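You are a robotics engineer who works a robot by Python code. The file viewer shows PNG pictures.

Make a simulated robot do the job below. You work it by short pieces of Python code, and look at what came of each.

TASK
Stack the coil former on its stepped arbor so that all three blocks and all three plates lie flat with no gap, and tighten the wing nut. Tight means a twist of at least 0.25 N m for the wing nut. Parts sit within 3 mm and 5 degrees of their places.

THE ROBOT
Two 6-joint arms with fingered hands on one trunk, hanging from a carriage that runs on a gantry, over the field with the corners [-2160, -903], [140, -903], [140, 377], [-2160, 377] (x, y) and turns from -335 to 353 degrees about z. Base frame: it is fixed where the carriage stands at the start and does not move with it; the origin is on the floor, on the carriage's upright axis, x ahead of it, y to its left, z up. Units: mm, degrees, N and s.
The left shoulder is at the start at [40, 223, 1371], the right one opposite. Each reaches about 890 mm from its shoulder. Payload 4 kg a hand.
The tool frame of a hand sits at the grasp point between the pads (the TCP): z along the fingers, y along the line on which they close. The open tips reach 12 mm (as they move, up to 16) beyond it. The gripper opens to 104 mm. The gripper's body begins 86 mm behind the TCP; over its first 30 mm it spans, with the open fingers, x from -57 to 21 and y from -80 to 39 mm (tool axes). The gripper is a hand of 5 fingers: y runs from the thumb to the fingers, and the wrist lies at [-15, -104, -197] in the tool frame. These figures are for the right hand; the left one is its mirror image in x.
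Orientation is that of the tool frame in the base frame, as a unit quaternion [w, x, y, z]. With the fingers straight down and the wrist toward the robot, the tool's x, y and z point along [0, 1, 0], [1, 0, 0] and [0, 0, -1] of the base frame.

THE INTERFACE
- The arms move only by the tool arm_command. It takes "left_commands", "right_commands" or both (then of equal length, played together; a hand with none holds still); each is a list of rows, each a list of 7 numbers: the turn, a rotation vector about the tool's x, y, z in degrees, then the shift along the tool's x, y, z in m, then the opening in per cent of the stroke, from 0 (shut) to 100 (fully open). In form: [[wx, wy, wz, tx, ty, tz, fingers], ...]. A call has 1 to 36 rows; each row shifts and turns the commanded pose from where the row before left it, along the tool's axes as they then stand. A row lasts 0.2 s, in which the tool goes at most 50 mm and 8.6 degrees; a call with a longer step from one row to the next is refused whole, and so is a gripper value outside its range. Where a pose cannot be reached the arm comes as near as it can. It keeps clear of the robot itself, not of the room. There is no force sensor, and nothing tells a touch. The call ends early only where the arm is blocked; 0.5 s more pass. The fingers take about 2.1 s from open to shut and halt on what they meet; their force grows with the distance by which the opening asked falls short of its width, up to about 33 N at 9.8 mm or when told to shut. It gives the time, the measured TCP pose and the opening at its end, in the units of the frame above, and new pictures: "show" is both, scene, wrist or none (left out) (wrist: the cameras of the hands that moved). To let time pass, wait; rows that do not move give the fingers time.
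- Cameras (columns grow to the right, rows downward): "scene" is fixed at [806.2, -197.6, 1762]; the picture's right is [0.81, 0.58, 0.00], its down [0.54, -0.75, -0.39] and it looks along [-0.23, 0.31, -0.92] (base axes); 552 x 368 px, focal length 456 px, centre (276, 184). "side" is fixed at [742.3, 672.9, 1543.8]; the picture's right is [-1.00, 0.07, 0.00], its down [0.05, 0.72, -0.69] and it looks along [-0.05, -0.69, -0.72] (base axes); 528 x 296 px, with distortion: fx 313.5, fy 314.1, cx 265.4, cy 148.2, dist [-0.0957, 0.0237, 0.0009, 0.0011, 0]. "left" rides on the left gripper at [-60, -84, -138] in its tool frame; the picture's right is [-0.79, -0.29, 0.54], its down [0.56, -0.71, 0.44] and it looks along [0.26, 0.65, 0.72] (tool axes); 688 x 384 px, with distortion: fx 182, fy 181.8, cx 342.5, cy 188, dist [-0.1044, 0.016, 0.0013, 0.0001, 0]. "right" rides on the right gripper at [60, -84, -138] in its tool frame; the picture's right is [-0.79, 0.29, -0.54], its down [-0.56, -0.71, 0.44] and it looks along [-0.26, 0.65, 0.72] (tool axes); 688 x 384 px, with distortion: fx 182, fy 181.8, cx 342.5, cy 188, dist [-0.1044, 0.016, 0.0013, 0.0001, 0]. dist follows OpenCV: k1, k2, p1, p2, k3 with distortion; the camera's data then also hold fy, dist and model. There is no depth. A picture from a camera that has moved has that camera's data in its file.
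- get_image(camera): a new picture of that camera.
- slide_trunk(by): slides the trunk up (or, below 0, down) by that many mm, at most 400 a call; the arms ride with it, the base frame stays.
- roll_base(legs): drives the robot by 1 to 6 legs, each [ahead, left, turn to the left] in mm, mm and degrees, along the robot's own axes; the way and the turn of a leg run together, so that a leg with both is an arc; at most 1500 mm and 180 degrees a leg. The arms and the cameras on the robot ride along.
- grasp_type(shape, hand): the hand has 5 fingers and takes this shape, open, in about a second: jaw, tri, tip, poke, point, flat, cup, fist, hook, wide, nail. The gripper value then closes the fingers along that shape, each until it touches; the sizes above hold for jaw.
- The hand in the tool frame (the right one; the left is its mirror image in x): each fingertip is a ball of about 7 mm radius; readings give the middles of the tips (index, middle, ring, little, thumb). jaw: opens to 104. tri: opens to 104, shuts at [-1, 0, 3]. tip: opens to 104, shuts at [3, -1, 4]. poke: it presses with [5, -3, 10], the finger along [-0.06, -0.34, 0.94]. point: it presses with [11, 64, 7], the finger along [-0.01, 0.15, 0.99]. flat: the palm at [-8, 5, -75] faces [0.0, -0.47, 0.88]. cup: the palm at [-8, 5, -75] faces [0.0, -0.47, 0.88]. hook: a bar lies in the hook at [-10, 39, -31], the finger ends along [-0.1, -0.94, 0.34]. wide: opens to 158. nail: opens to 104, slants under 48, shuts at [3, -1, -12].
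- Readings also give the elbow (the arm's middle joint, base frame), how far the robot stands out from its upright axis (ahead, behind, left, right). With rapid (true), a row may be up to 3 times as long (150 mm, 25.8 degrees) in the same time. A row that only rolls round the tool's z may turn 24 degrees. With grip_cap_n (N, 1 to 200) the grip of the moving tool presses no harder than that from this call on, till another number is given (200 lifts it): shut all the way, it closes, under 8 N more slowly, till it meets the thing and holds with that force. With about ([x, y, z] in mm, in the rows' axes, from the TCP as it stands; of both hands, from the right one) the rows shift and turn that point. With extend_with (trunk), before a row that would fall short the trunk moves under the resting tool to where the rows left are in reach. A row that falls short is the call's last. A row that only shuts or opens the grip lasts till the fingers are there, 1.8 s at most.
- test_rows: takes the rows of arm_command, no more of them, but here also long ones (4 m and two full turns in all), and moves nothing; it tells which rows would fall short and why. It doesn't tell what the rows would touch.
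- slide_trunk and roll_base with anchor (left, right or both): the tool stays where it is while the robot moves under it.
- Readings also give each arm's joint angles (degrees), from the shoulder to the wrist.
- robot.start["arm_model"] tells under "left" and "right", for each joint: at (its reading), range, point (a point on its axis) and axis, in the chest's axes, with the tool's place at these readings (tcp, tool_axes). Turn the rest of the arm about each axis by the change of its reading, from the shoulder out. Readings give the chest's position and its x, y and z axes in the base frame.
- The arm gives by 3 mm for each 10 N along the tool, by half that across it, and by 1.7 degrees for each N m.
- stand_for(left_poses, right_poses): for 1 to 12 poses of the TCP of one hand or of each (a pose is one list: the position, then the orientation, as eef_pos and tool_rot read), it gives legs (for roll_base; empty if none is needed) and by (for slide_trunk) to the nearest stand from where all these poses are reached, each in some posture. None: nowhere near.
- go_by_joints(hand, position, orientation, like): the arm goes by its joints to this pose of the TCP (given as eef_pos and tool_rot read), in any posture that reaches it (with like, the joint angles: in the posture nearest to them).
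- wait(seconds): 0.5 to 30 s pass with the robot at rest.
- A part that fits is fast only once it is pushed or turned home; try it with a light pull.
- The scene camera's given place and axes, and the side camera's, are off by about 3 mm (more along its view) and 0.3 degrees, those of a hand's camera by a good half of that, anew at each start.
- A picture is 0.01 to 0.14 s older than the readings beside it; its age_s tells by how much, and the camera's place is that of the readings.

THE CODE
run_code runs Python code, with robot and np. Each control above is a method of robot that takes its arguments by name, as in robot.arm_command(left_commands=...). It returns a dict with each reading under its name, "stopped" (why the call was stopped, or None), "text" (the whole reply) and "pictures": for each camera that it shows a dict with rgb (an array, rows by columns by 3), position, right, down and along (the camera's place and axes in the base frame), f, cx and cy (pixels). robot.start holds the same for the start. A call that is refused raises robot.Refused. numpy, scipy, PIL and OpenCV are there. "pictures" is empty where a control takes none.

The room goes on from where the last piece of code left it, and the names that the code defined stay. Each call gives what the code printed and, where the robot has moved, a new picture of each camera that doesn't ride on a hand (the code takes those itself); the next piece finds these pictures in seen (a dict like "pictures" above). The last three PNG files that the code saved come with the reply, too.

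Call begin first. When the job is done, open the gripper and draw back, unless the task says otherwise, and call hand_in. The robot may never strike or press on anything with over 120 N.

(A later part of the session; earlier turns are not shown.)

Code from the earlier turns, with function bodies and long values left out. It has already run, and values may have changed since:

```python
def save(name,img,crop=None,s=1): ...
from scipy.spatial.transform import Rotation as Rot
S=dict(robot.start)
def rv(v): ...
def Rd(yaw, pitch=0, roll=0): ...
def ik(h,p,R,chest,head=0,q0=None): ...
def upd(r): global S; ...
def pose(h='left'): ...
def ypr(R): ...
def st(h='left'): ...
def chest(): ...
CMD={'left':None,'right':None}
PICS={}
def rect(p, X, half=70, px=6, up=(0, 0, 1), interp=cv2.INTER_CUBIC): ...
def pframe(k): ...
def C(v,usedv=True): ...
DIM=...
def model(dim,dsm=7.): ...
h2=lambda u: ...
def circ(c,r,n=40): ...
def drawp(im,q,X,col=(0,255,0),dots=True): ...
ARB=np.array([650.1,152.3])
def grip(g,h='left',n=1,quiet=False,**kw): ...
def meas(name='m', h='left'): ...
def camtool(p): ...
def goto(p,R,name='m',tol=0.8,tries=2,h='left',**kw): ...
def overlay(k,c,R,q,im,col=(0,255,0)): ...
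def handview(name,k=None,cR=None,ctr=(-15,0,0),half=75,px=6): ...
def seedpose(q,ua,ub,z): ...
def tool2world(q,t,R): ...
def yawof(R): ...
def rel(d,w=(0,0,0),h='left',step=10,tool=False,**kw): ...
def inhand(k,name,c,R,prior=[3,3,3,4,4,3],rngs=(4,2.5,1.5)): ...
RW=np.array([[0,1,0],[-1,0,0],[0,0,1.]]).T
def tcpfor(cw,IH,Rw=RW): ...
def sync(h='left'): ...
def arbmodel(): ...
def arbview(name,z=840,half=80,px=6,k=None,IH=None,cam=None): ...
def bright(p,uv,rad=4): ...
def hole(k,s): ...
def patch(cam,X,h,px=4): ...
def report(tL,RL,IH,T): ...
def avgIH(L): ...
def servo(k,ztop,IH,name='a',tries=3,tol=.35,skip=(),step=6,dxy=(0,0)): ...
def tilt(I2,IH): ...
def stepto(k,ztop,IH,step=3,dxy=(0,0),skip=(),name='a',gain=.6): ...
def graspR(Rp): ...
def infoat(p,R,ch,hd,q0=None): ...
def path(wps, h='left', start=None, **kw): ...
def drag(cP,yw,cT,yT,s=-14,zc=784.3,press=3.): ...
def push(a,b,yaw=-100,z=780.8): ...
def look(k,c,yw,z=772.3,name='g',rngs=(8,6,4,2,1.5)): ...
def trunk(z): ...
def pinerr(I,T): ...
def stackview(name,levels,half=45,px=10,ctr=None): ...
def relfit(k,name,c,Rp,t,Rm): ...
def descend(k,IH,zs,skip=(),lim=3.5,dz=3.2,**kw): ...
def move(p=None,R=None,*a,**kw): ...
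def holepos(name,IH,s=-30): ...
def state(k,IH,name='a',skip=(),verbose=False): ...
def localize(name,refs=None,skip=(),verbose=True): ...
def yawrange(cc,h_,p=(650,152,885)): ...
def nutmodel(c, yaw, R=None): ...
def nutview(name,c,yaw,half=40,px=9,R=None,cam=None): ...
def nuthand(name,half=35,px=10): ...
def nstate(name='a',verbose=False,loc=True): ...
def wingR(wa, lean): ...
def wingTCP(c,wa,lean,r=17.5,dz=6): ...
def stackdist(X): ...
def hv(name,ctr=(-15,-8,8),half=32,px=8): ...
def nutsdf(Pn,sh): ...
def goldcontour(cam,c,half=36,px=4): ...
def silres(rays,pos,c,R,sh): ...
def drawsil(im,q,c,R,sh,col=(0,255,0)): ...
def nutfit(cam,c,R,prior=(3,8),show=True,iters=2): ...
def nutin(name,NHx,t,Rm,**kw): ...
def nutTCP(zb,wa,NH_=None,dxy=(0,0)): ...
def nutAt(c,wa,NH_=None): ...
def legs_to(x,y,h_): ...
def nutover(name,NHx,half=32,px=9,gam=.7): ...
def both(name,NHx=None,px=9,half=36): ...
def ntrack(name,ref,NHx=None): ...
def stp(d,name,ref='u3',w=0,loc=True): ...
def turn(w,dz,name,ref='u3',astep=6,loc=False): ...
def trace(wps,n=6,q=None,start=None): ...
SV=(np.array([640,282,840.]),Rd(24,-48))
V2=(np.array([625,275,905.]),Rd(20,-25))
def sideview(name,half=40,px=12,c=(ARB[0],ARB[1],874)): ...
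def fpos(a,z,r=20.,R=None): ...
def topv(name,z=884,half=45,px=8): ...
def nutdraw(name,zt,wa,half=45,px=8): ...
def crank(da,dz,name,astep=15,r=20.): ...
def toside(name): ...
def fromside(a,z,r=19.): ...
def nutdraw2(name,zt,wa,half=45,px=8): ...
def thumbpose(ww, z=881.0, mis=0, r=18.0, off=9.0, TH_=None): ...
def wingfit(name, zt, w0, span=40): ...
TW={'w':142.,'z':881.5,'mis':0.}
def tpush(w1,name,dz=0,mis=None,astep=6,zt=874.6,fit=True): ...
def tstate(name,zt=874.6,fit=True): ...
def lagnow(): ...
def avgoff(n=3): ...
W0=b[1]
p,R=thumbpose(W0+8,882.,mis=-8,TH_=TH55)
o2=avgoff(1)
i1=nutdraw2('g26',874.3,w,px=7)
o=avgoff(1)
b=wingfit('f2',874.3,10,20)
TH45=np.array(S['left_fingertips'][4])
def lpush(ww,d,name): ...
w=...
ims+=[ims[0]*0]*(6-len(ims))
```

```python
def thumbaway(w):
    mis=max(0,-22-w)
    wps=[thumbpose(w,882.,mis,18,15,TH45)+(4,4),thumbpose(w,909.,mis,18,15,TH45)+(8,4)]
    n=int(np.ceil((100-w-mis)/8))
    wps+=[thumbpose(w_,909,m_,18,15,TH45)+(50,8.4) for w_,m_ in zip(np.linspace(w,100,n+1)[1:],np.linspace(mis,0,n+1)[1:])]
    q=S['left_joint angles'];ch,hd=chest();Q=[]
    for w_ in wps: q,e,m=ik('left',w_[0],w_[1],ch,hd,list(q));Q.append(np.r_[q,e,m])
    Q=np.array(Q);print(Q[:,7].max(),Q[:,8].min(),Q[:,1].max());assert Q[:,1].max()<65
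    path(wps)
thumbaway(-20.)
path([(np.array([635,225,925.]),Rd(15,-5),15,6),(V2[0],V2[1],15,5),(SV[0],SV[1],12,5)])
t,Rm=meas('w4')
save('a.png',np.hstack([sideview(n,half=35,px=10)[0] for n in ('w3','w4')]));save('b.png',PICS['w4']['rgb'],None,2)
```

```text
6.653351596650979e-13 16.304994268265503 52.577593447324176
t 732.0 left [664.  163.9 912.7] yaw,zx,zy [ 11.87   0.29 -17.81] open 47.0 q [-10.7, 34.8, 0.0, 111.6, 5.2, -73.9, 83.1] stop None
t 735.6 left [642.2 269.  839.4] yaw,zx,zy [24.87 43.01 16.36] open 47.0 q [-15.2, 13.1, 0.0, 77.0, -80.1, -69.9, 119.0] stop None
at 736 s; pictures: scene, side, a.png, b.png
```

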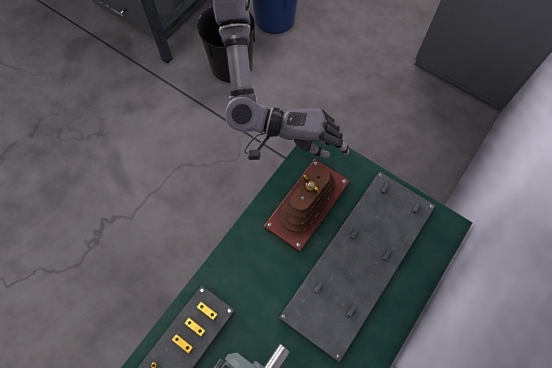

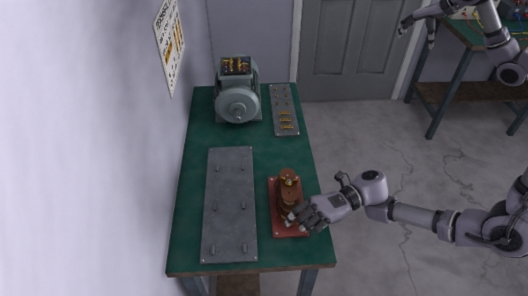

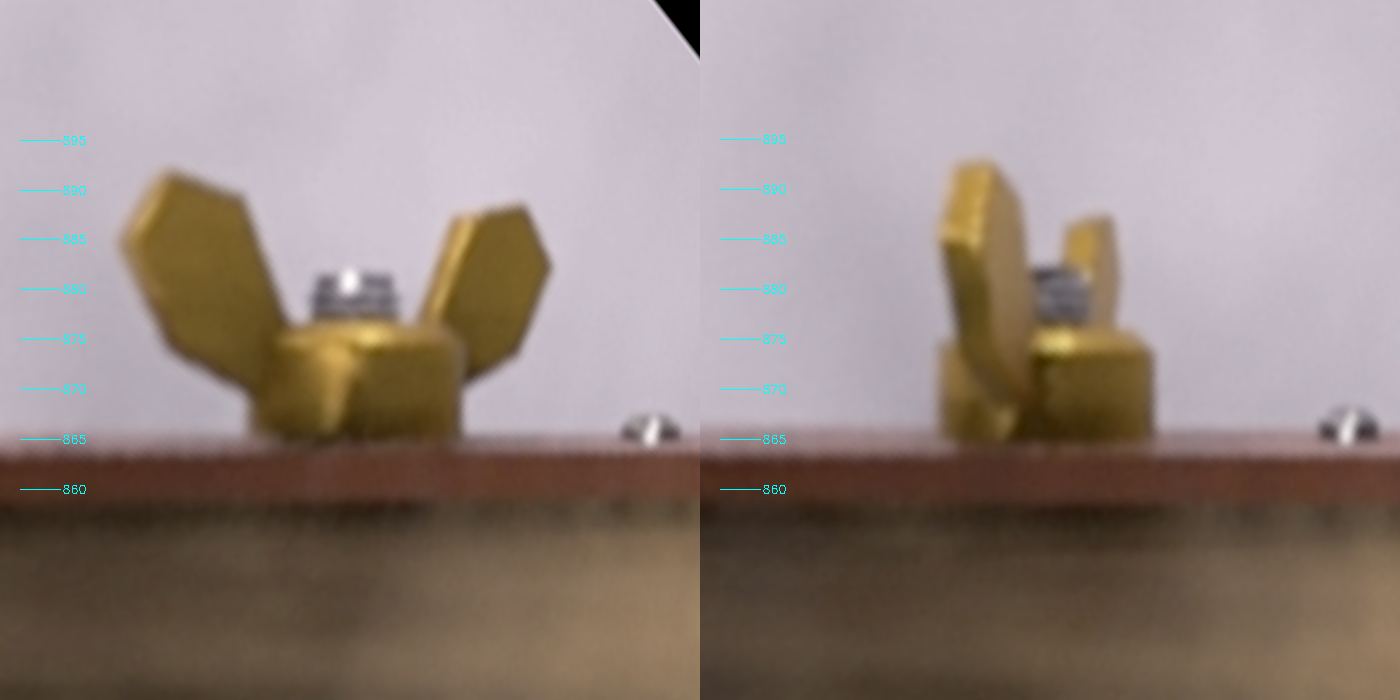

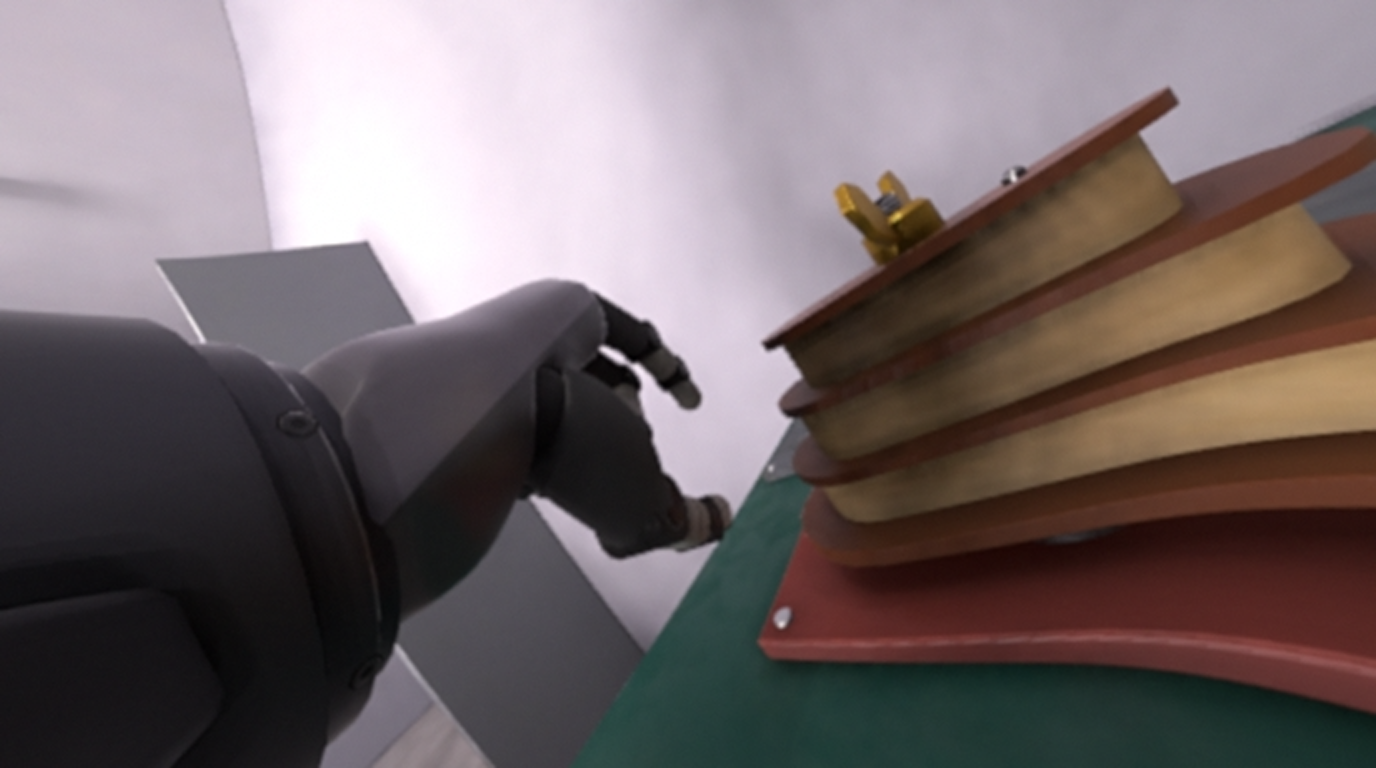

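```python
p,R=thumbpose(100,909,0,18,15,TH45);print('aim after backing off',p,ypr(R),' read: [664.0 163.9 912.7]')
print('now off',t-CMD['left'][0])
sync()
LV=[(k,z) for k,z in zip(DIM.keys(),[0]*6)];print(DIM)
im,q=rect(C('w4'),(ARB[0],ARB[1],835),95,6);save('a.png',(255*(im/255.)**.8).astype(np.uint8))
```

```text
aim after backing off [664.1  174.79 910.22] [ 12.13   0.1  -16.4 ]  read: [664.0 163.9 912.7]
now off [  2.51 -12.98  -0.51]
{'Bbig': [np.float64(140.4), np.float64(48.7), np.float64(23.3), 20], 'Bmid': [np.float64(122.5), np.float64(41.0), np.float64(18.9), 20], 'Bsm': [np.float64(104.7), np.float64(34.1), np.float64(15.3), 20], 'Pbig': [np.float64(150.6), np.float64(59.2), np.float64(21.3), 4], 'Pmid': [np.float64(133.1), np.float64(51.5), np.float64(17.8), 4], 'Psm': [np.float64(115.4), np.float64(43.6), np.float64(13.4), 4]}
at 737 s; pictures: scene, side, a.png
```

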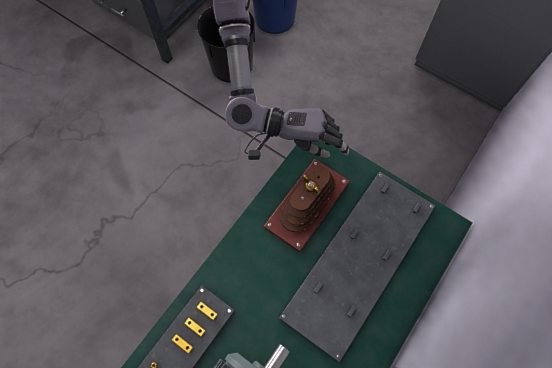

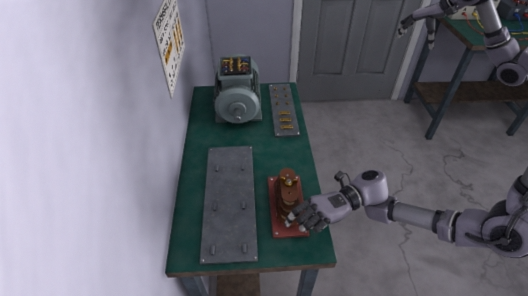

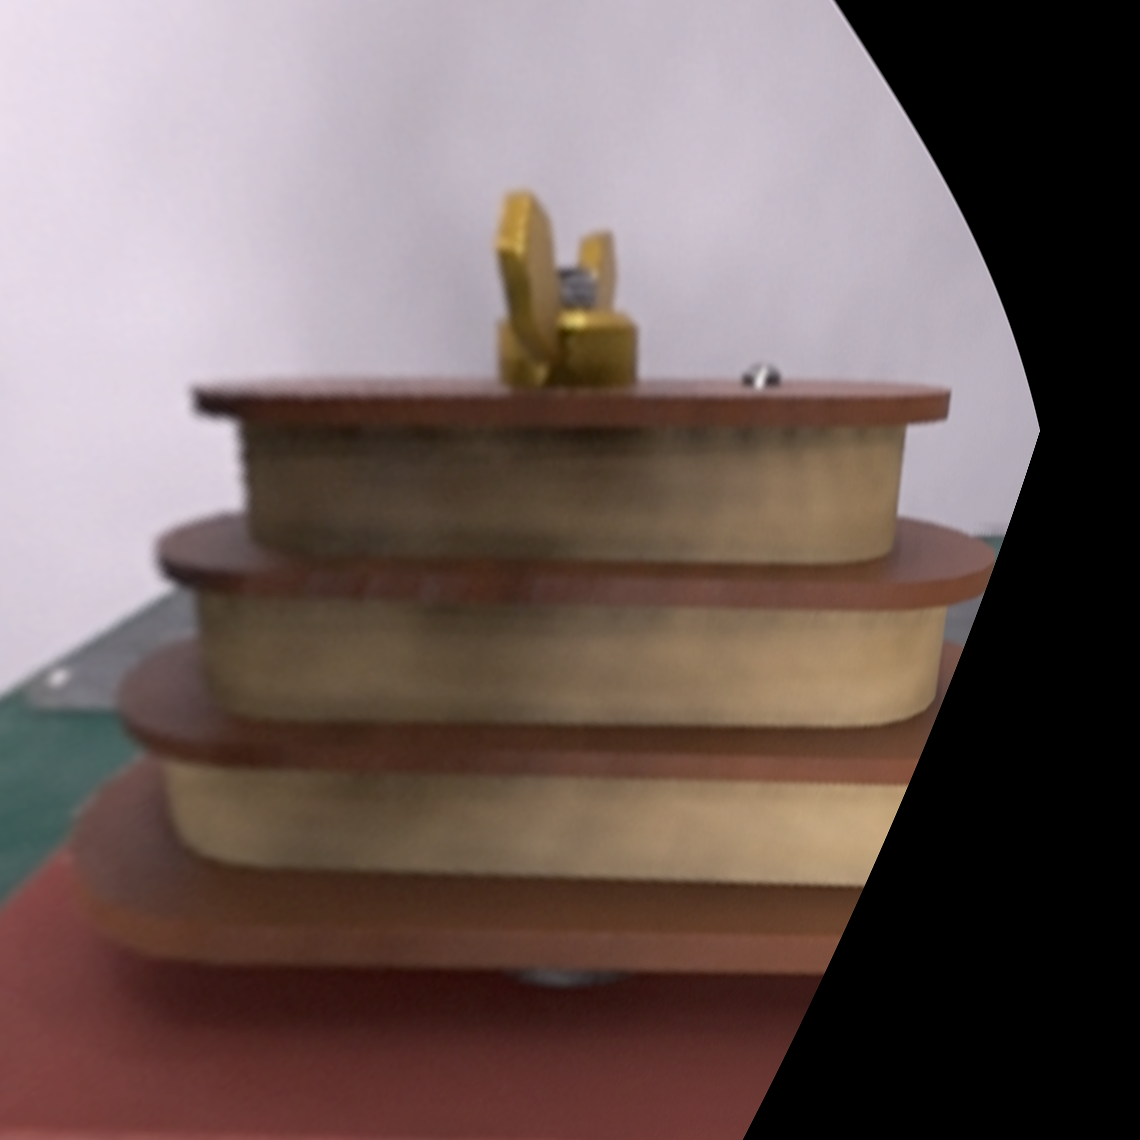

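```python
E1=(np.array([625,215,930.]),Rd(15,-8));E2=(np.array([560,215,965.]),Rd(15,-20));E3=(np.array([490,230,1000.]),Rd(10,-25))
trace([V2,E1,E2,E3],2)
path([(V2[0],V2[1],12,5),(E1[0],E1[1],15,5)]);t,Rm=meas('e1')
b=wingfit('e1',874.,-20,20);print(b)
im,q=rect(C('e1'),(ARB[0],ARB[1],835),100,5);im=(255*(im/255.)**.8).astype(np.uint8).copy()
for kk,z in (('Pbig',815),('Pmid',839),('Psm',863)):
    M=model(DIM[kk]);M=M[M[:,6]==0];drawp(im,q,M[:,:3]@RW.T+[ARB[0],ARB[1],z],(0,255,0))
save('a.png',im)
```

```text
[634. 272. 872.] [-20.  16.   0.  95. -62. -70. 101.] e 0.0 m 39 sd 49
[625. 275. 905.] [-23.  22.   0. 110. -42. -77.  88.] e 0.0 m 34 sd 67

[625. 245. 918.] [-18.  22.   0. 115. -31. -83.  78.] e 0.0 m 29 sd 58
[625. 215. 930.] [-12.  23.   0. 117. -20. -90.  71.] e 0.0 m 25 sd 63

[592. 215. 948.] [-15.  15.   0. 122. -33. -88.  67.] e 0.0 m 22 sd 91
[560. 215. 965.] [-19.   5.   0. 126. -47. -82.  64.] e 0.0 m 18 sd 123

[525. 222. 982.] [-24.  -2.   0. 132. -53. -76.  60.] e 0.0 m 12 sd 160
[ 490.  230. 1000.] [-31. -12.   0. 137. -60. -65.  55.] e 0.0 m 7 sd 199

t 739.4 left [624.4 214.8 931. ] yaw,zx,zy [15.32  7.75  2.02] open 47.0 q [-12.0, 23.7, 0.0, 117.2, -19.6, -89.7, 71.3] stop None
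(0.6, np.float64(-18.0), -1.3333333333333333, 0.0)
at 740 s; pictures: scene, side, a.png
```

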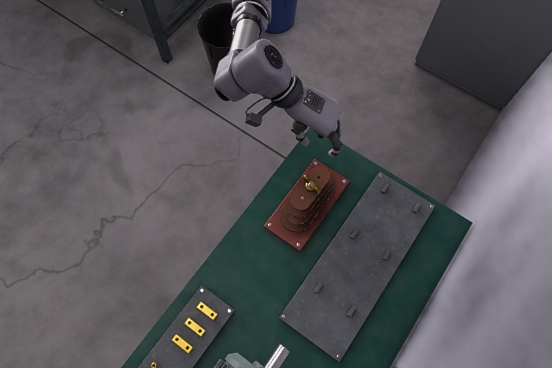

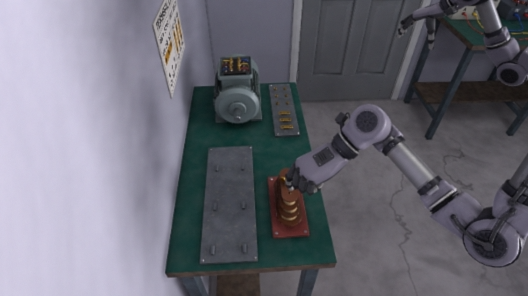

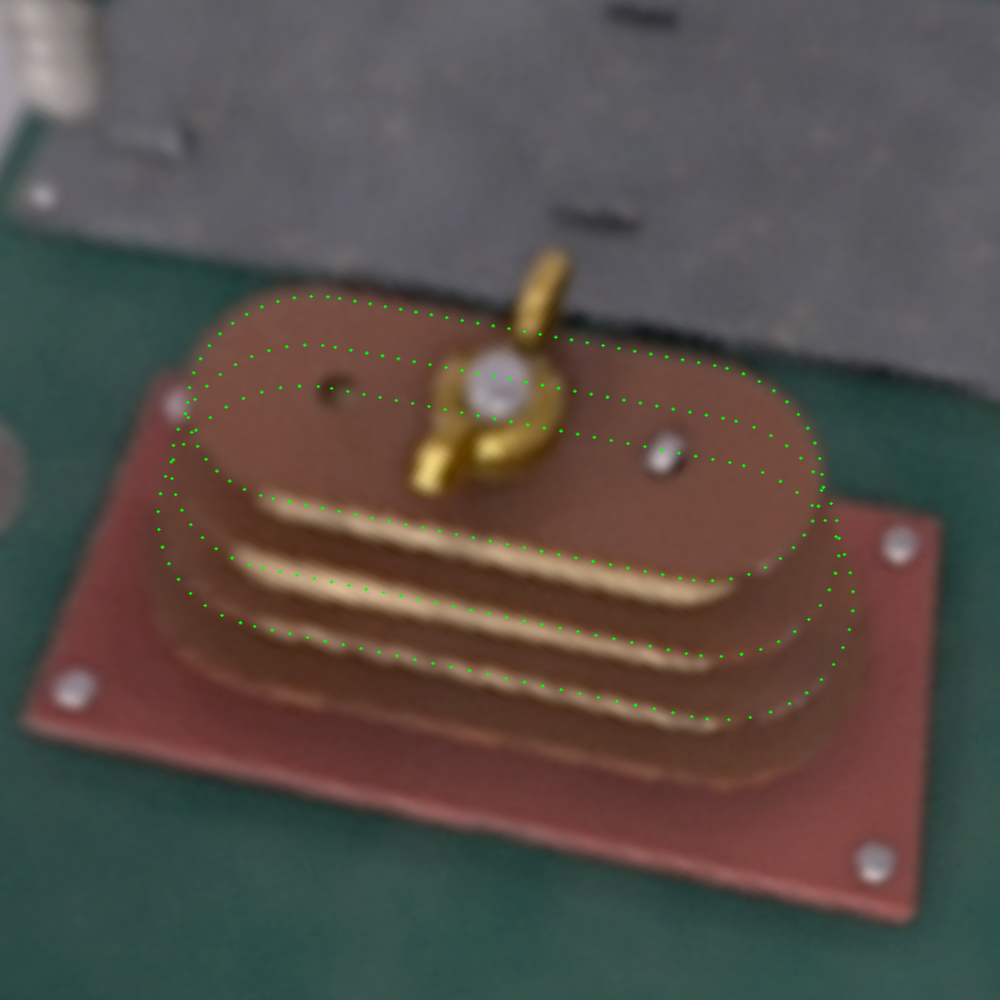

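```python
path([(E2[0],E2[1],12,5)]);grip(100)
upd(robot.slide_trunk(by=120.));st('left')
upd(robot.wait(seconds=2.));t,Rm=meas('e2');print(S['left_opening'],S['right_opening'],S['right_eef_pos'])
b=wingfit('e2',874.,-20,20);print(b)
save('a.png',PICS['e2']['rgb'],None,2)
s0=robot.start['pictures']['side']['rgb'];s1=robot.get_image(camera='side');s1=s1['pictures']['side']['rgb'] if 'pictures' in s1 else s1['rgb']
save('b.png',np.hstack([s0[40:290,150:350],s1[40:290,150:350]]),None,3)
```

```text
t 741.7 left [558.9 213.4 963.2] yaw,zx,zy [15.35 19.39  5.23] open 47.0 q [-18.6, 4.9, 0.0, 125.6, -47.2, -81.9, 64.1] stop None
100 open 97.2 [[-10.9, 56.2, 4.1], [9.9, -3.7, -47.0], [25.4, -6.2, -54.9], [41.9, -10.7, -61.9], [-0.4, -60.0, 1.8]] [559.1, 213.4, 963.0] None
t 748.9 left [ 559.9  213.9 1083.1] yaw,zx,zy [15.35 19.39  5.23] open 97.2 q [-18.7, 5.0, 0.0, 125.5, -47.0, -81.9, 64.2] stop None
97.2 103.5 [166.4, -288.9, 1169.1]
(0.528, np.float64(-14.0), 0.3333333333333333, 0.3333333333333333)
at 754 s; pictures: scene, side, a.png, b.png
```

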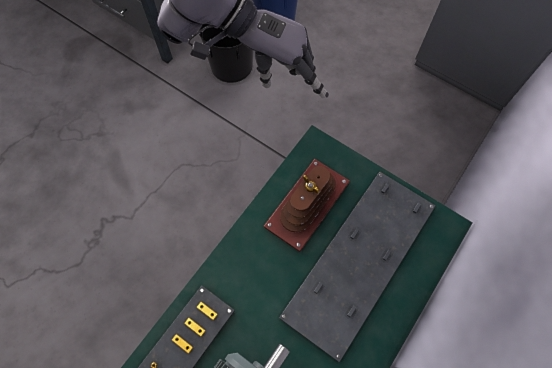

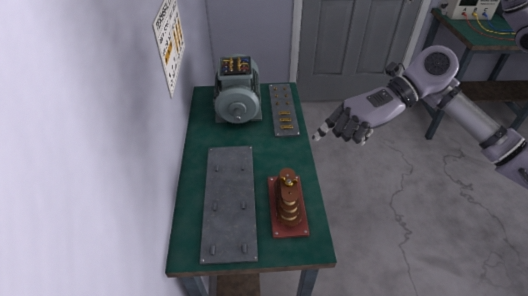

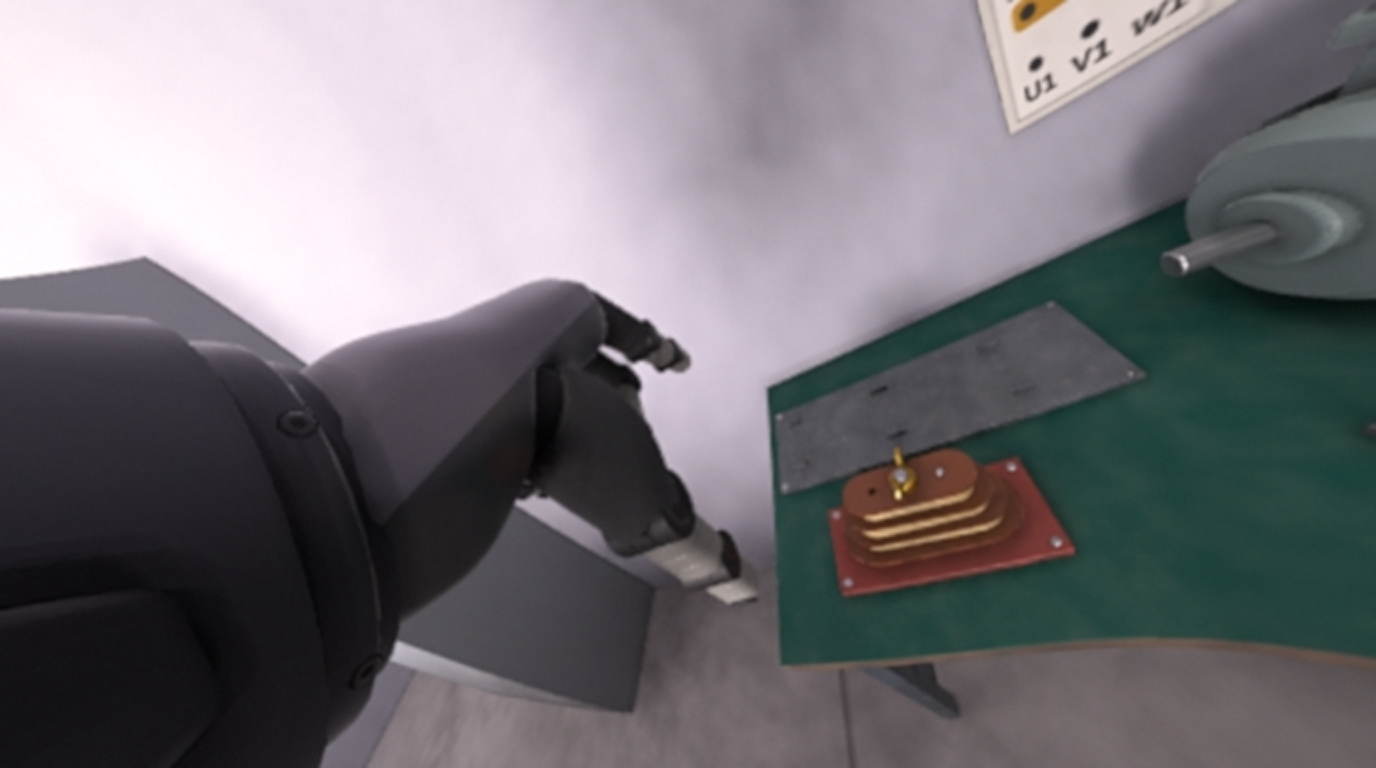

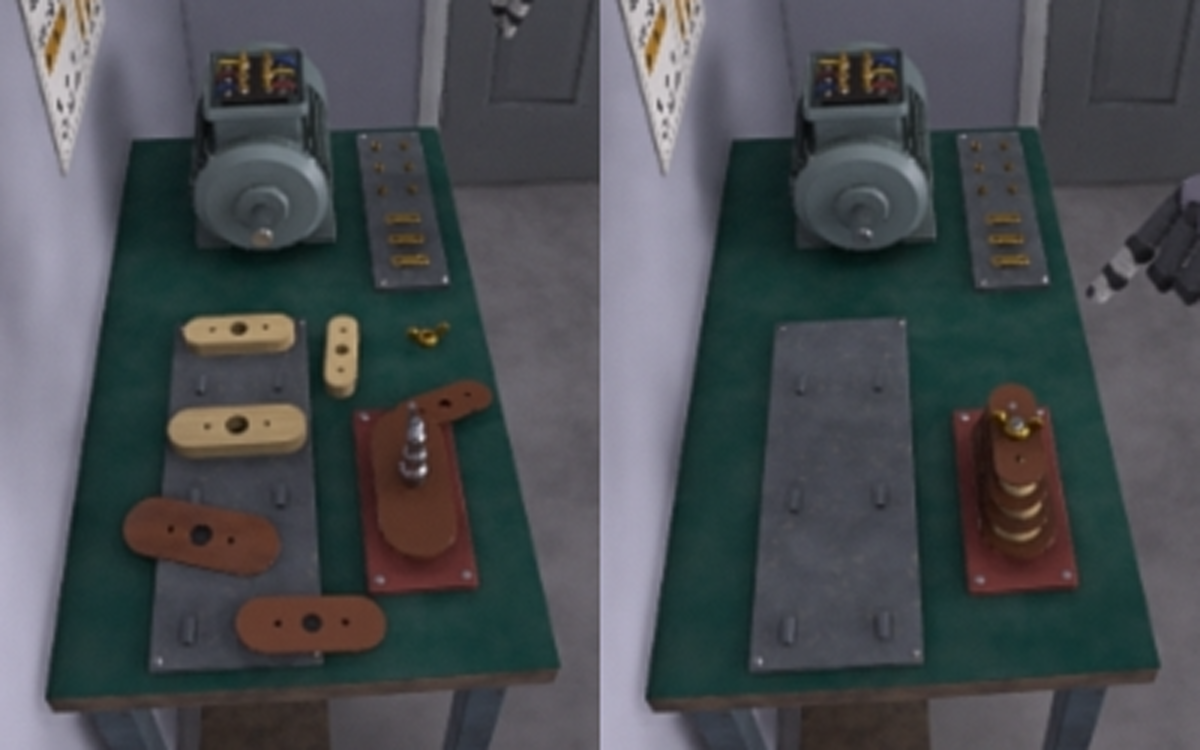

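```python
upd(robot.wait(seconds=25.));t,Rm=meas('e3')
print(wingfit('e2',874.,-18,12),wingfit('e3',874.,-18,12))
save('a.png',np.hstack([nutdraw2(n,874.,-18,px=5) for n in ('e1','e2','e3')]))
```

```text
(0.528, np.float64(-14.0), 0.3333333333333333, 0.3333333333333333) (0.528, np.float64(-16.0), 0.0, 0.6666666666666666)
at 782 s; pictures: scene, side, a.png
```

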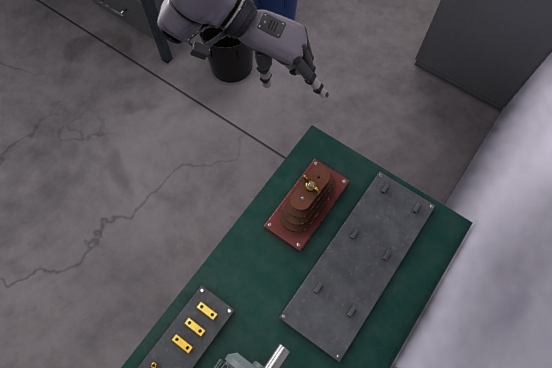

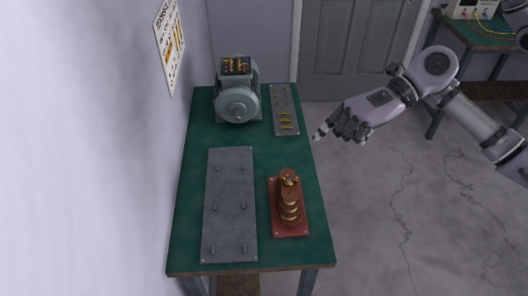

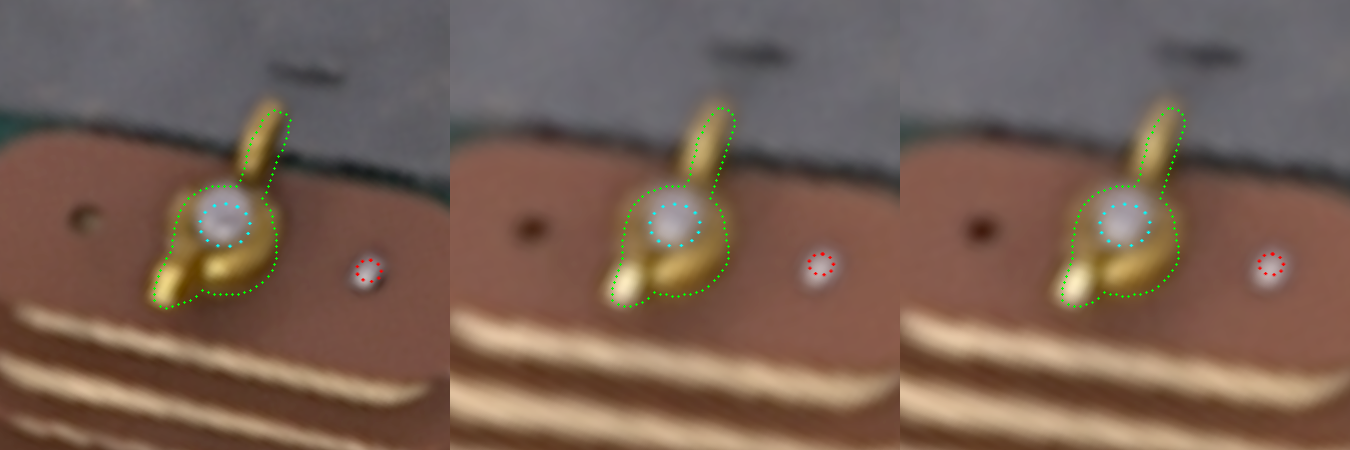

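Request:
hand_in()

```text
Handed in.
```

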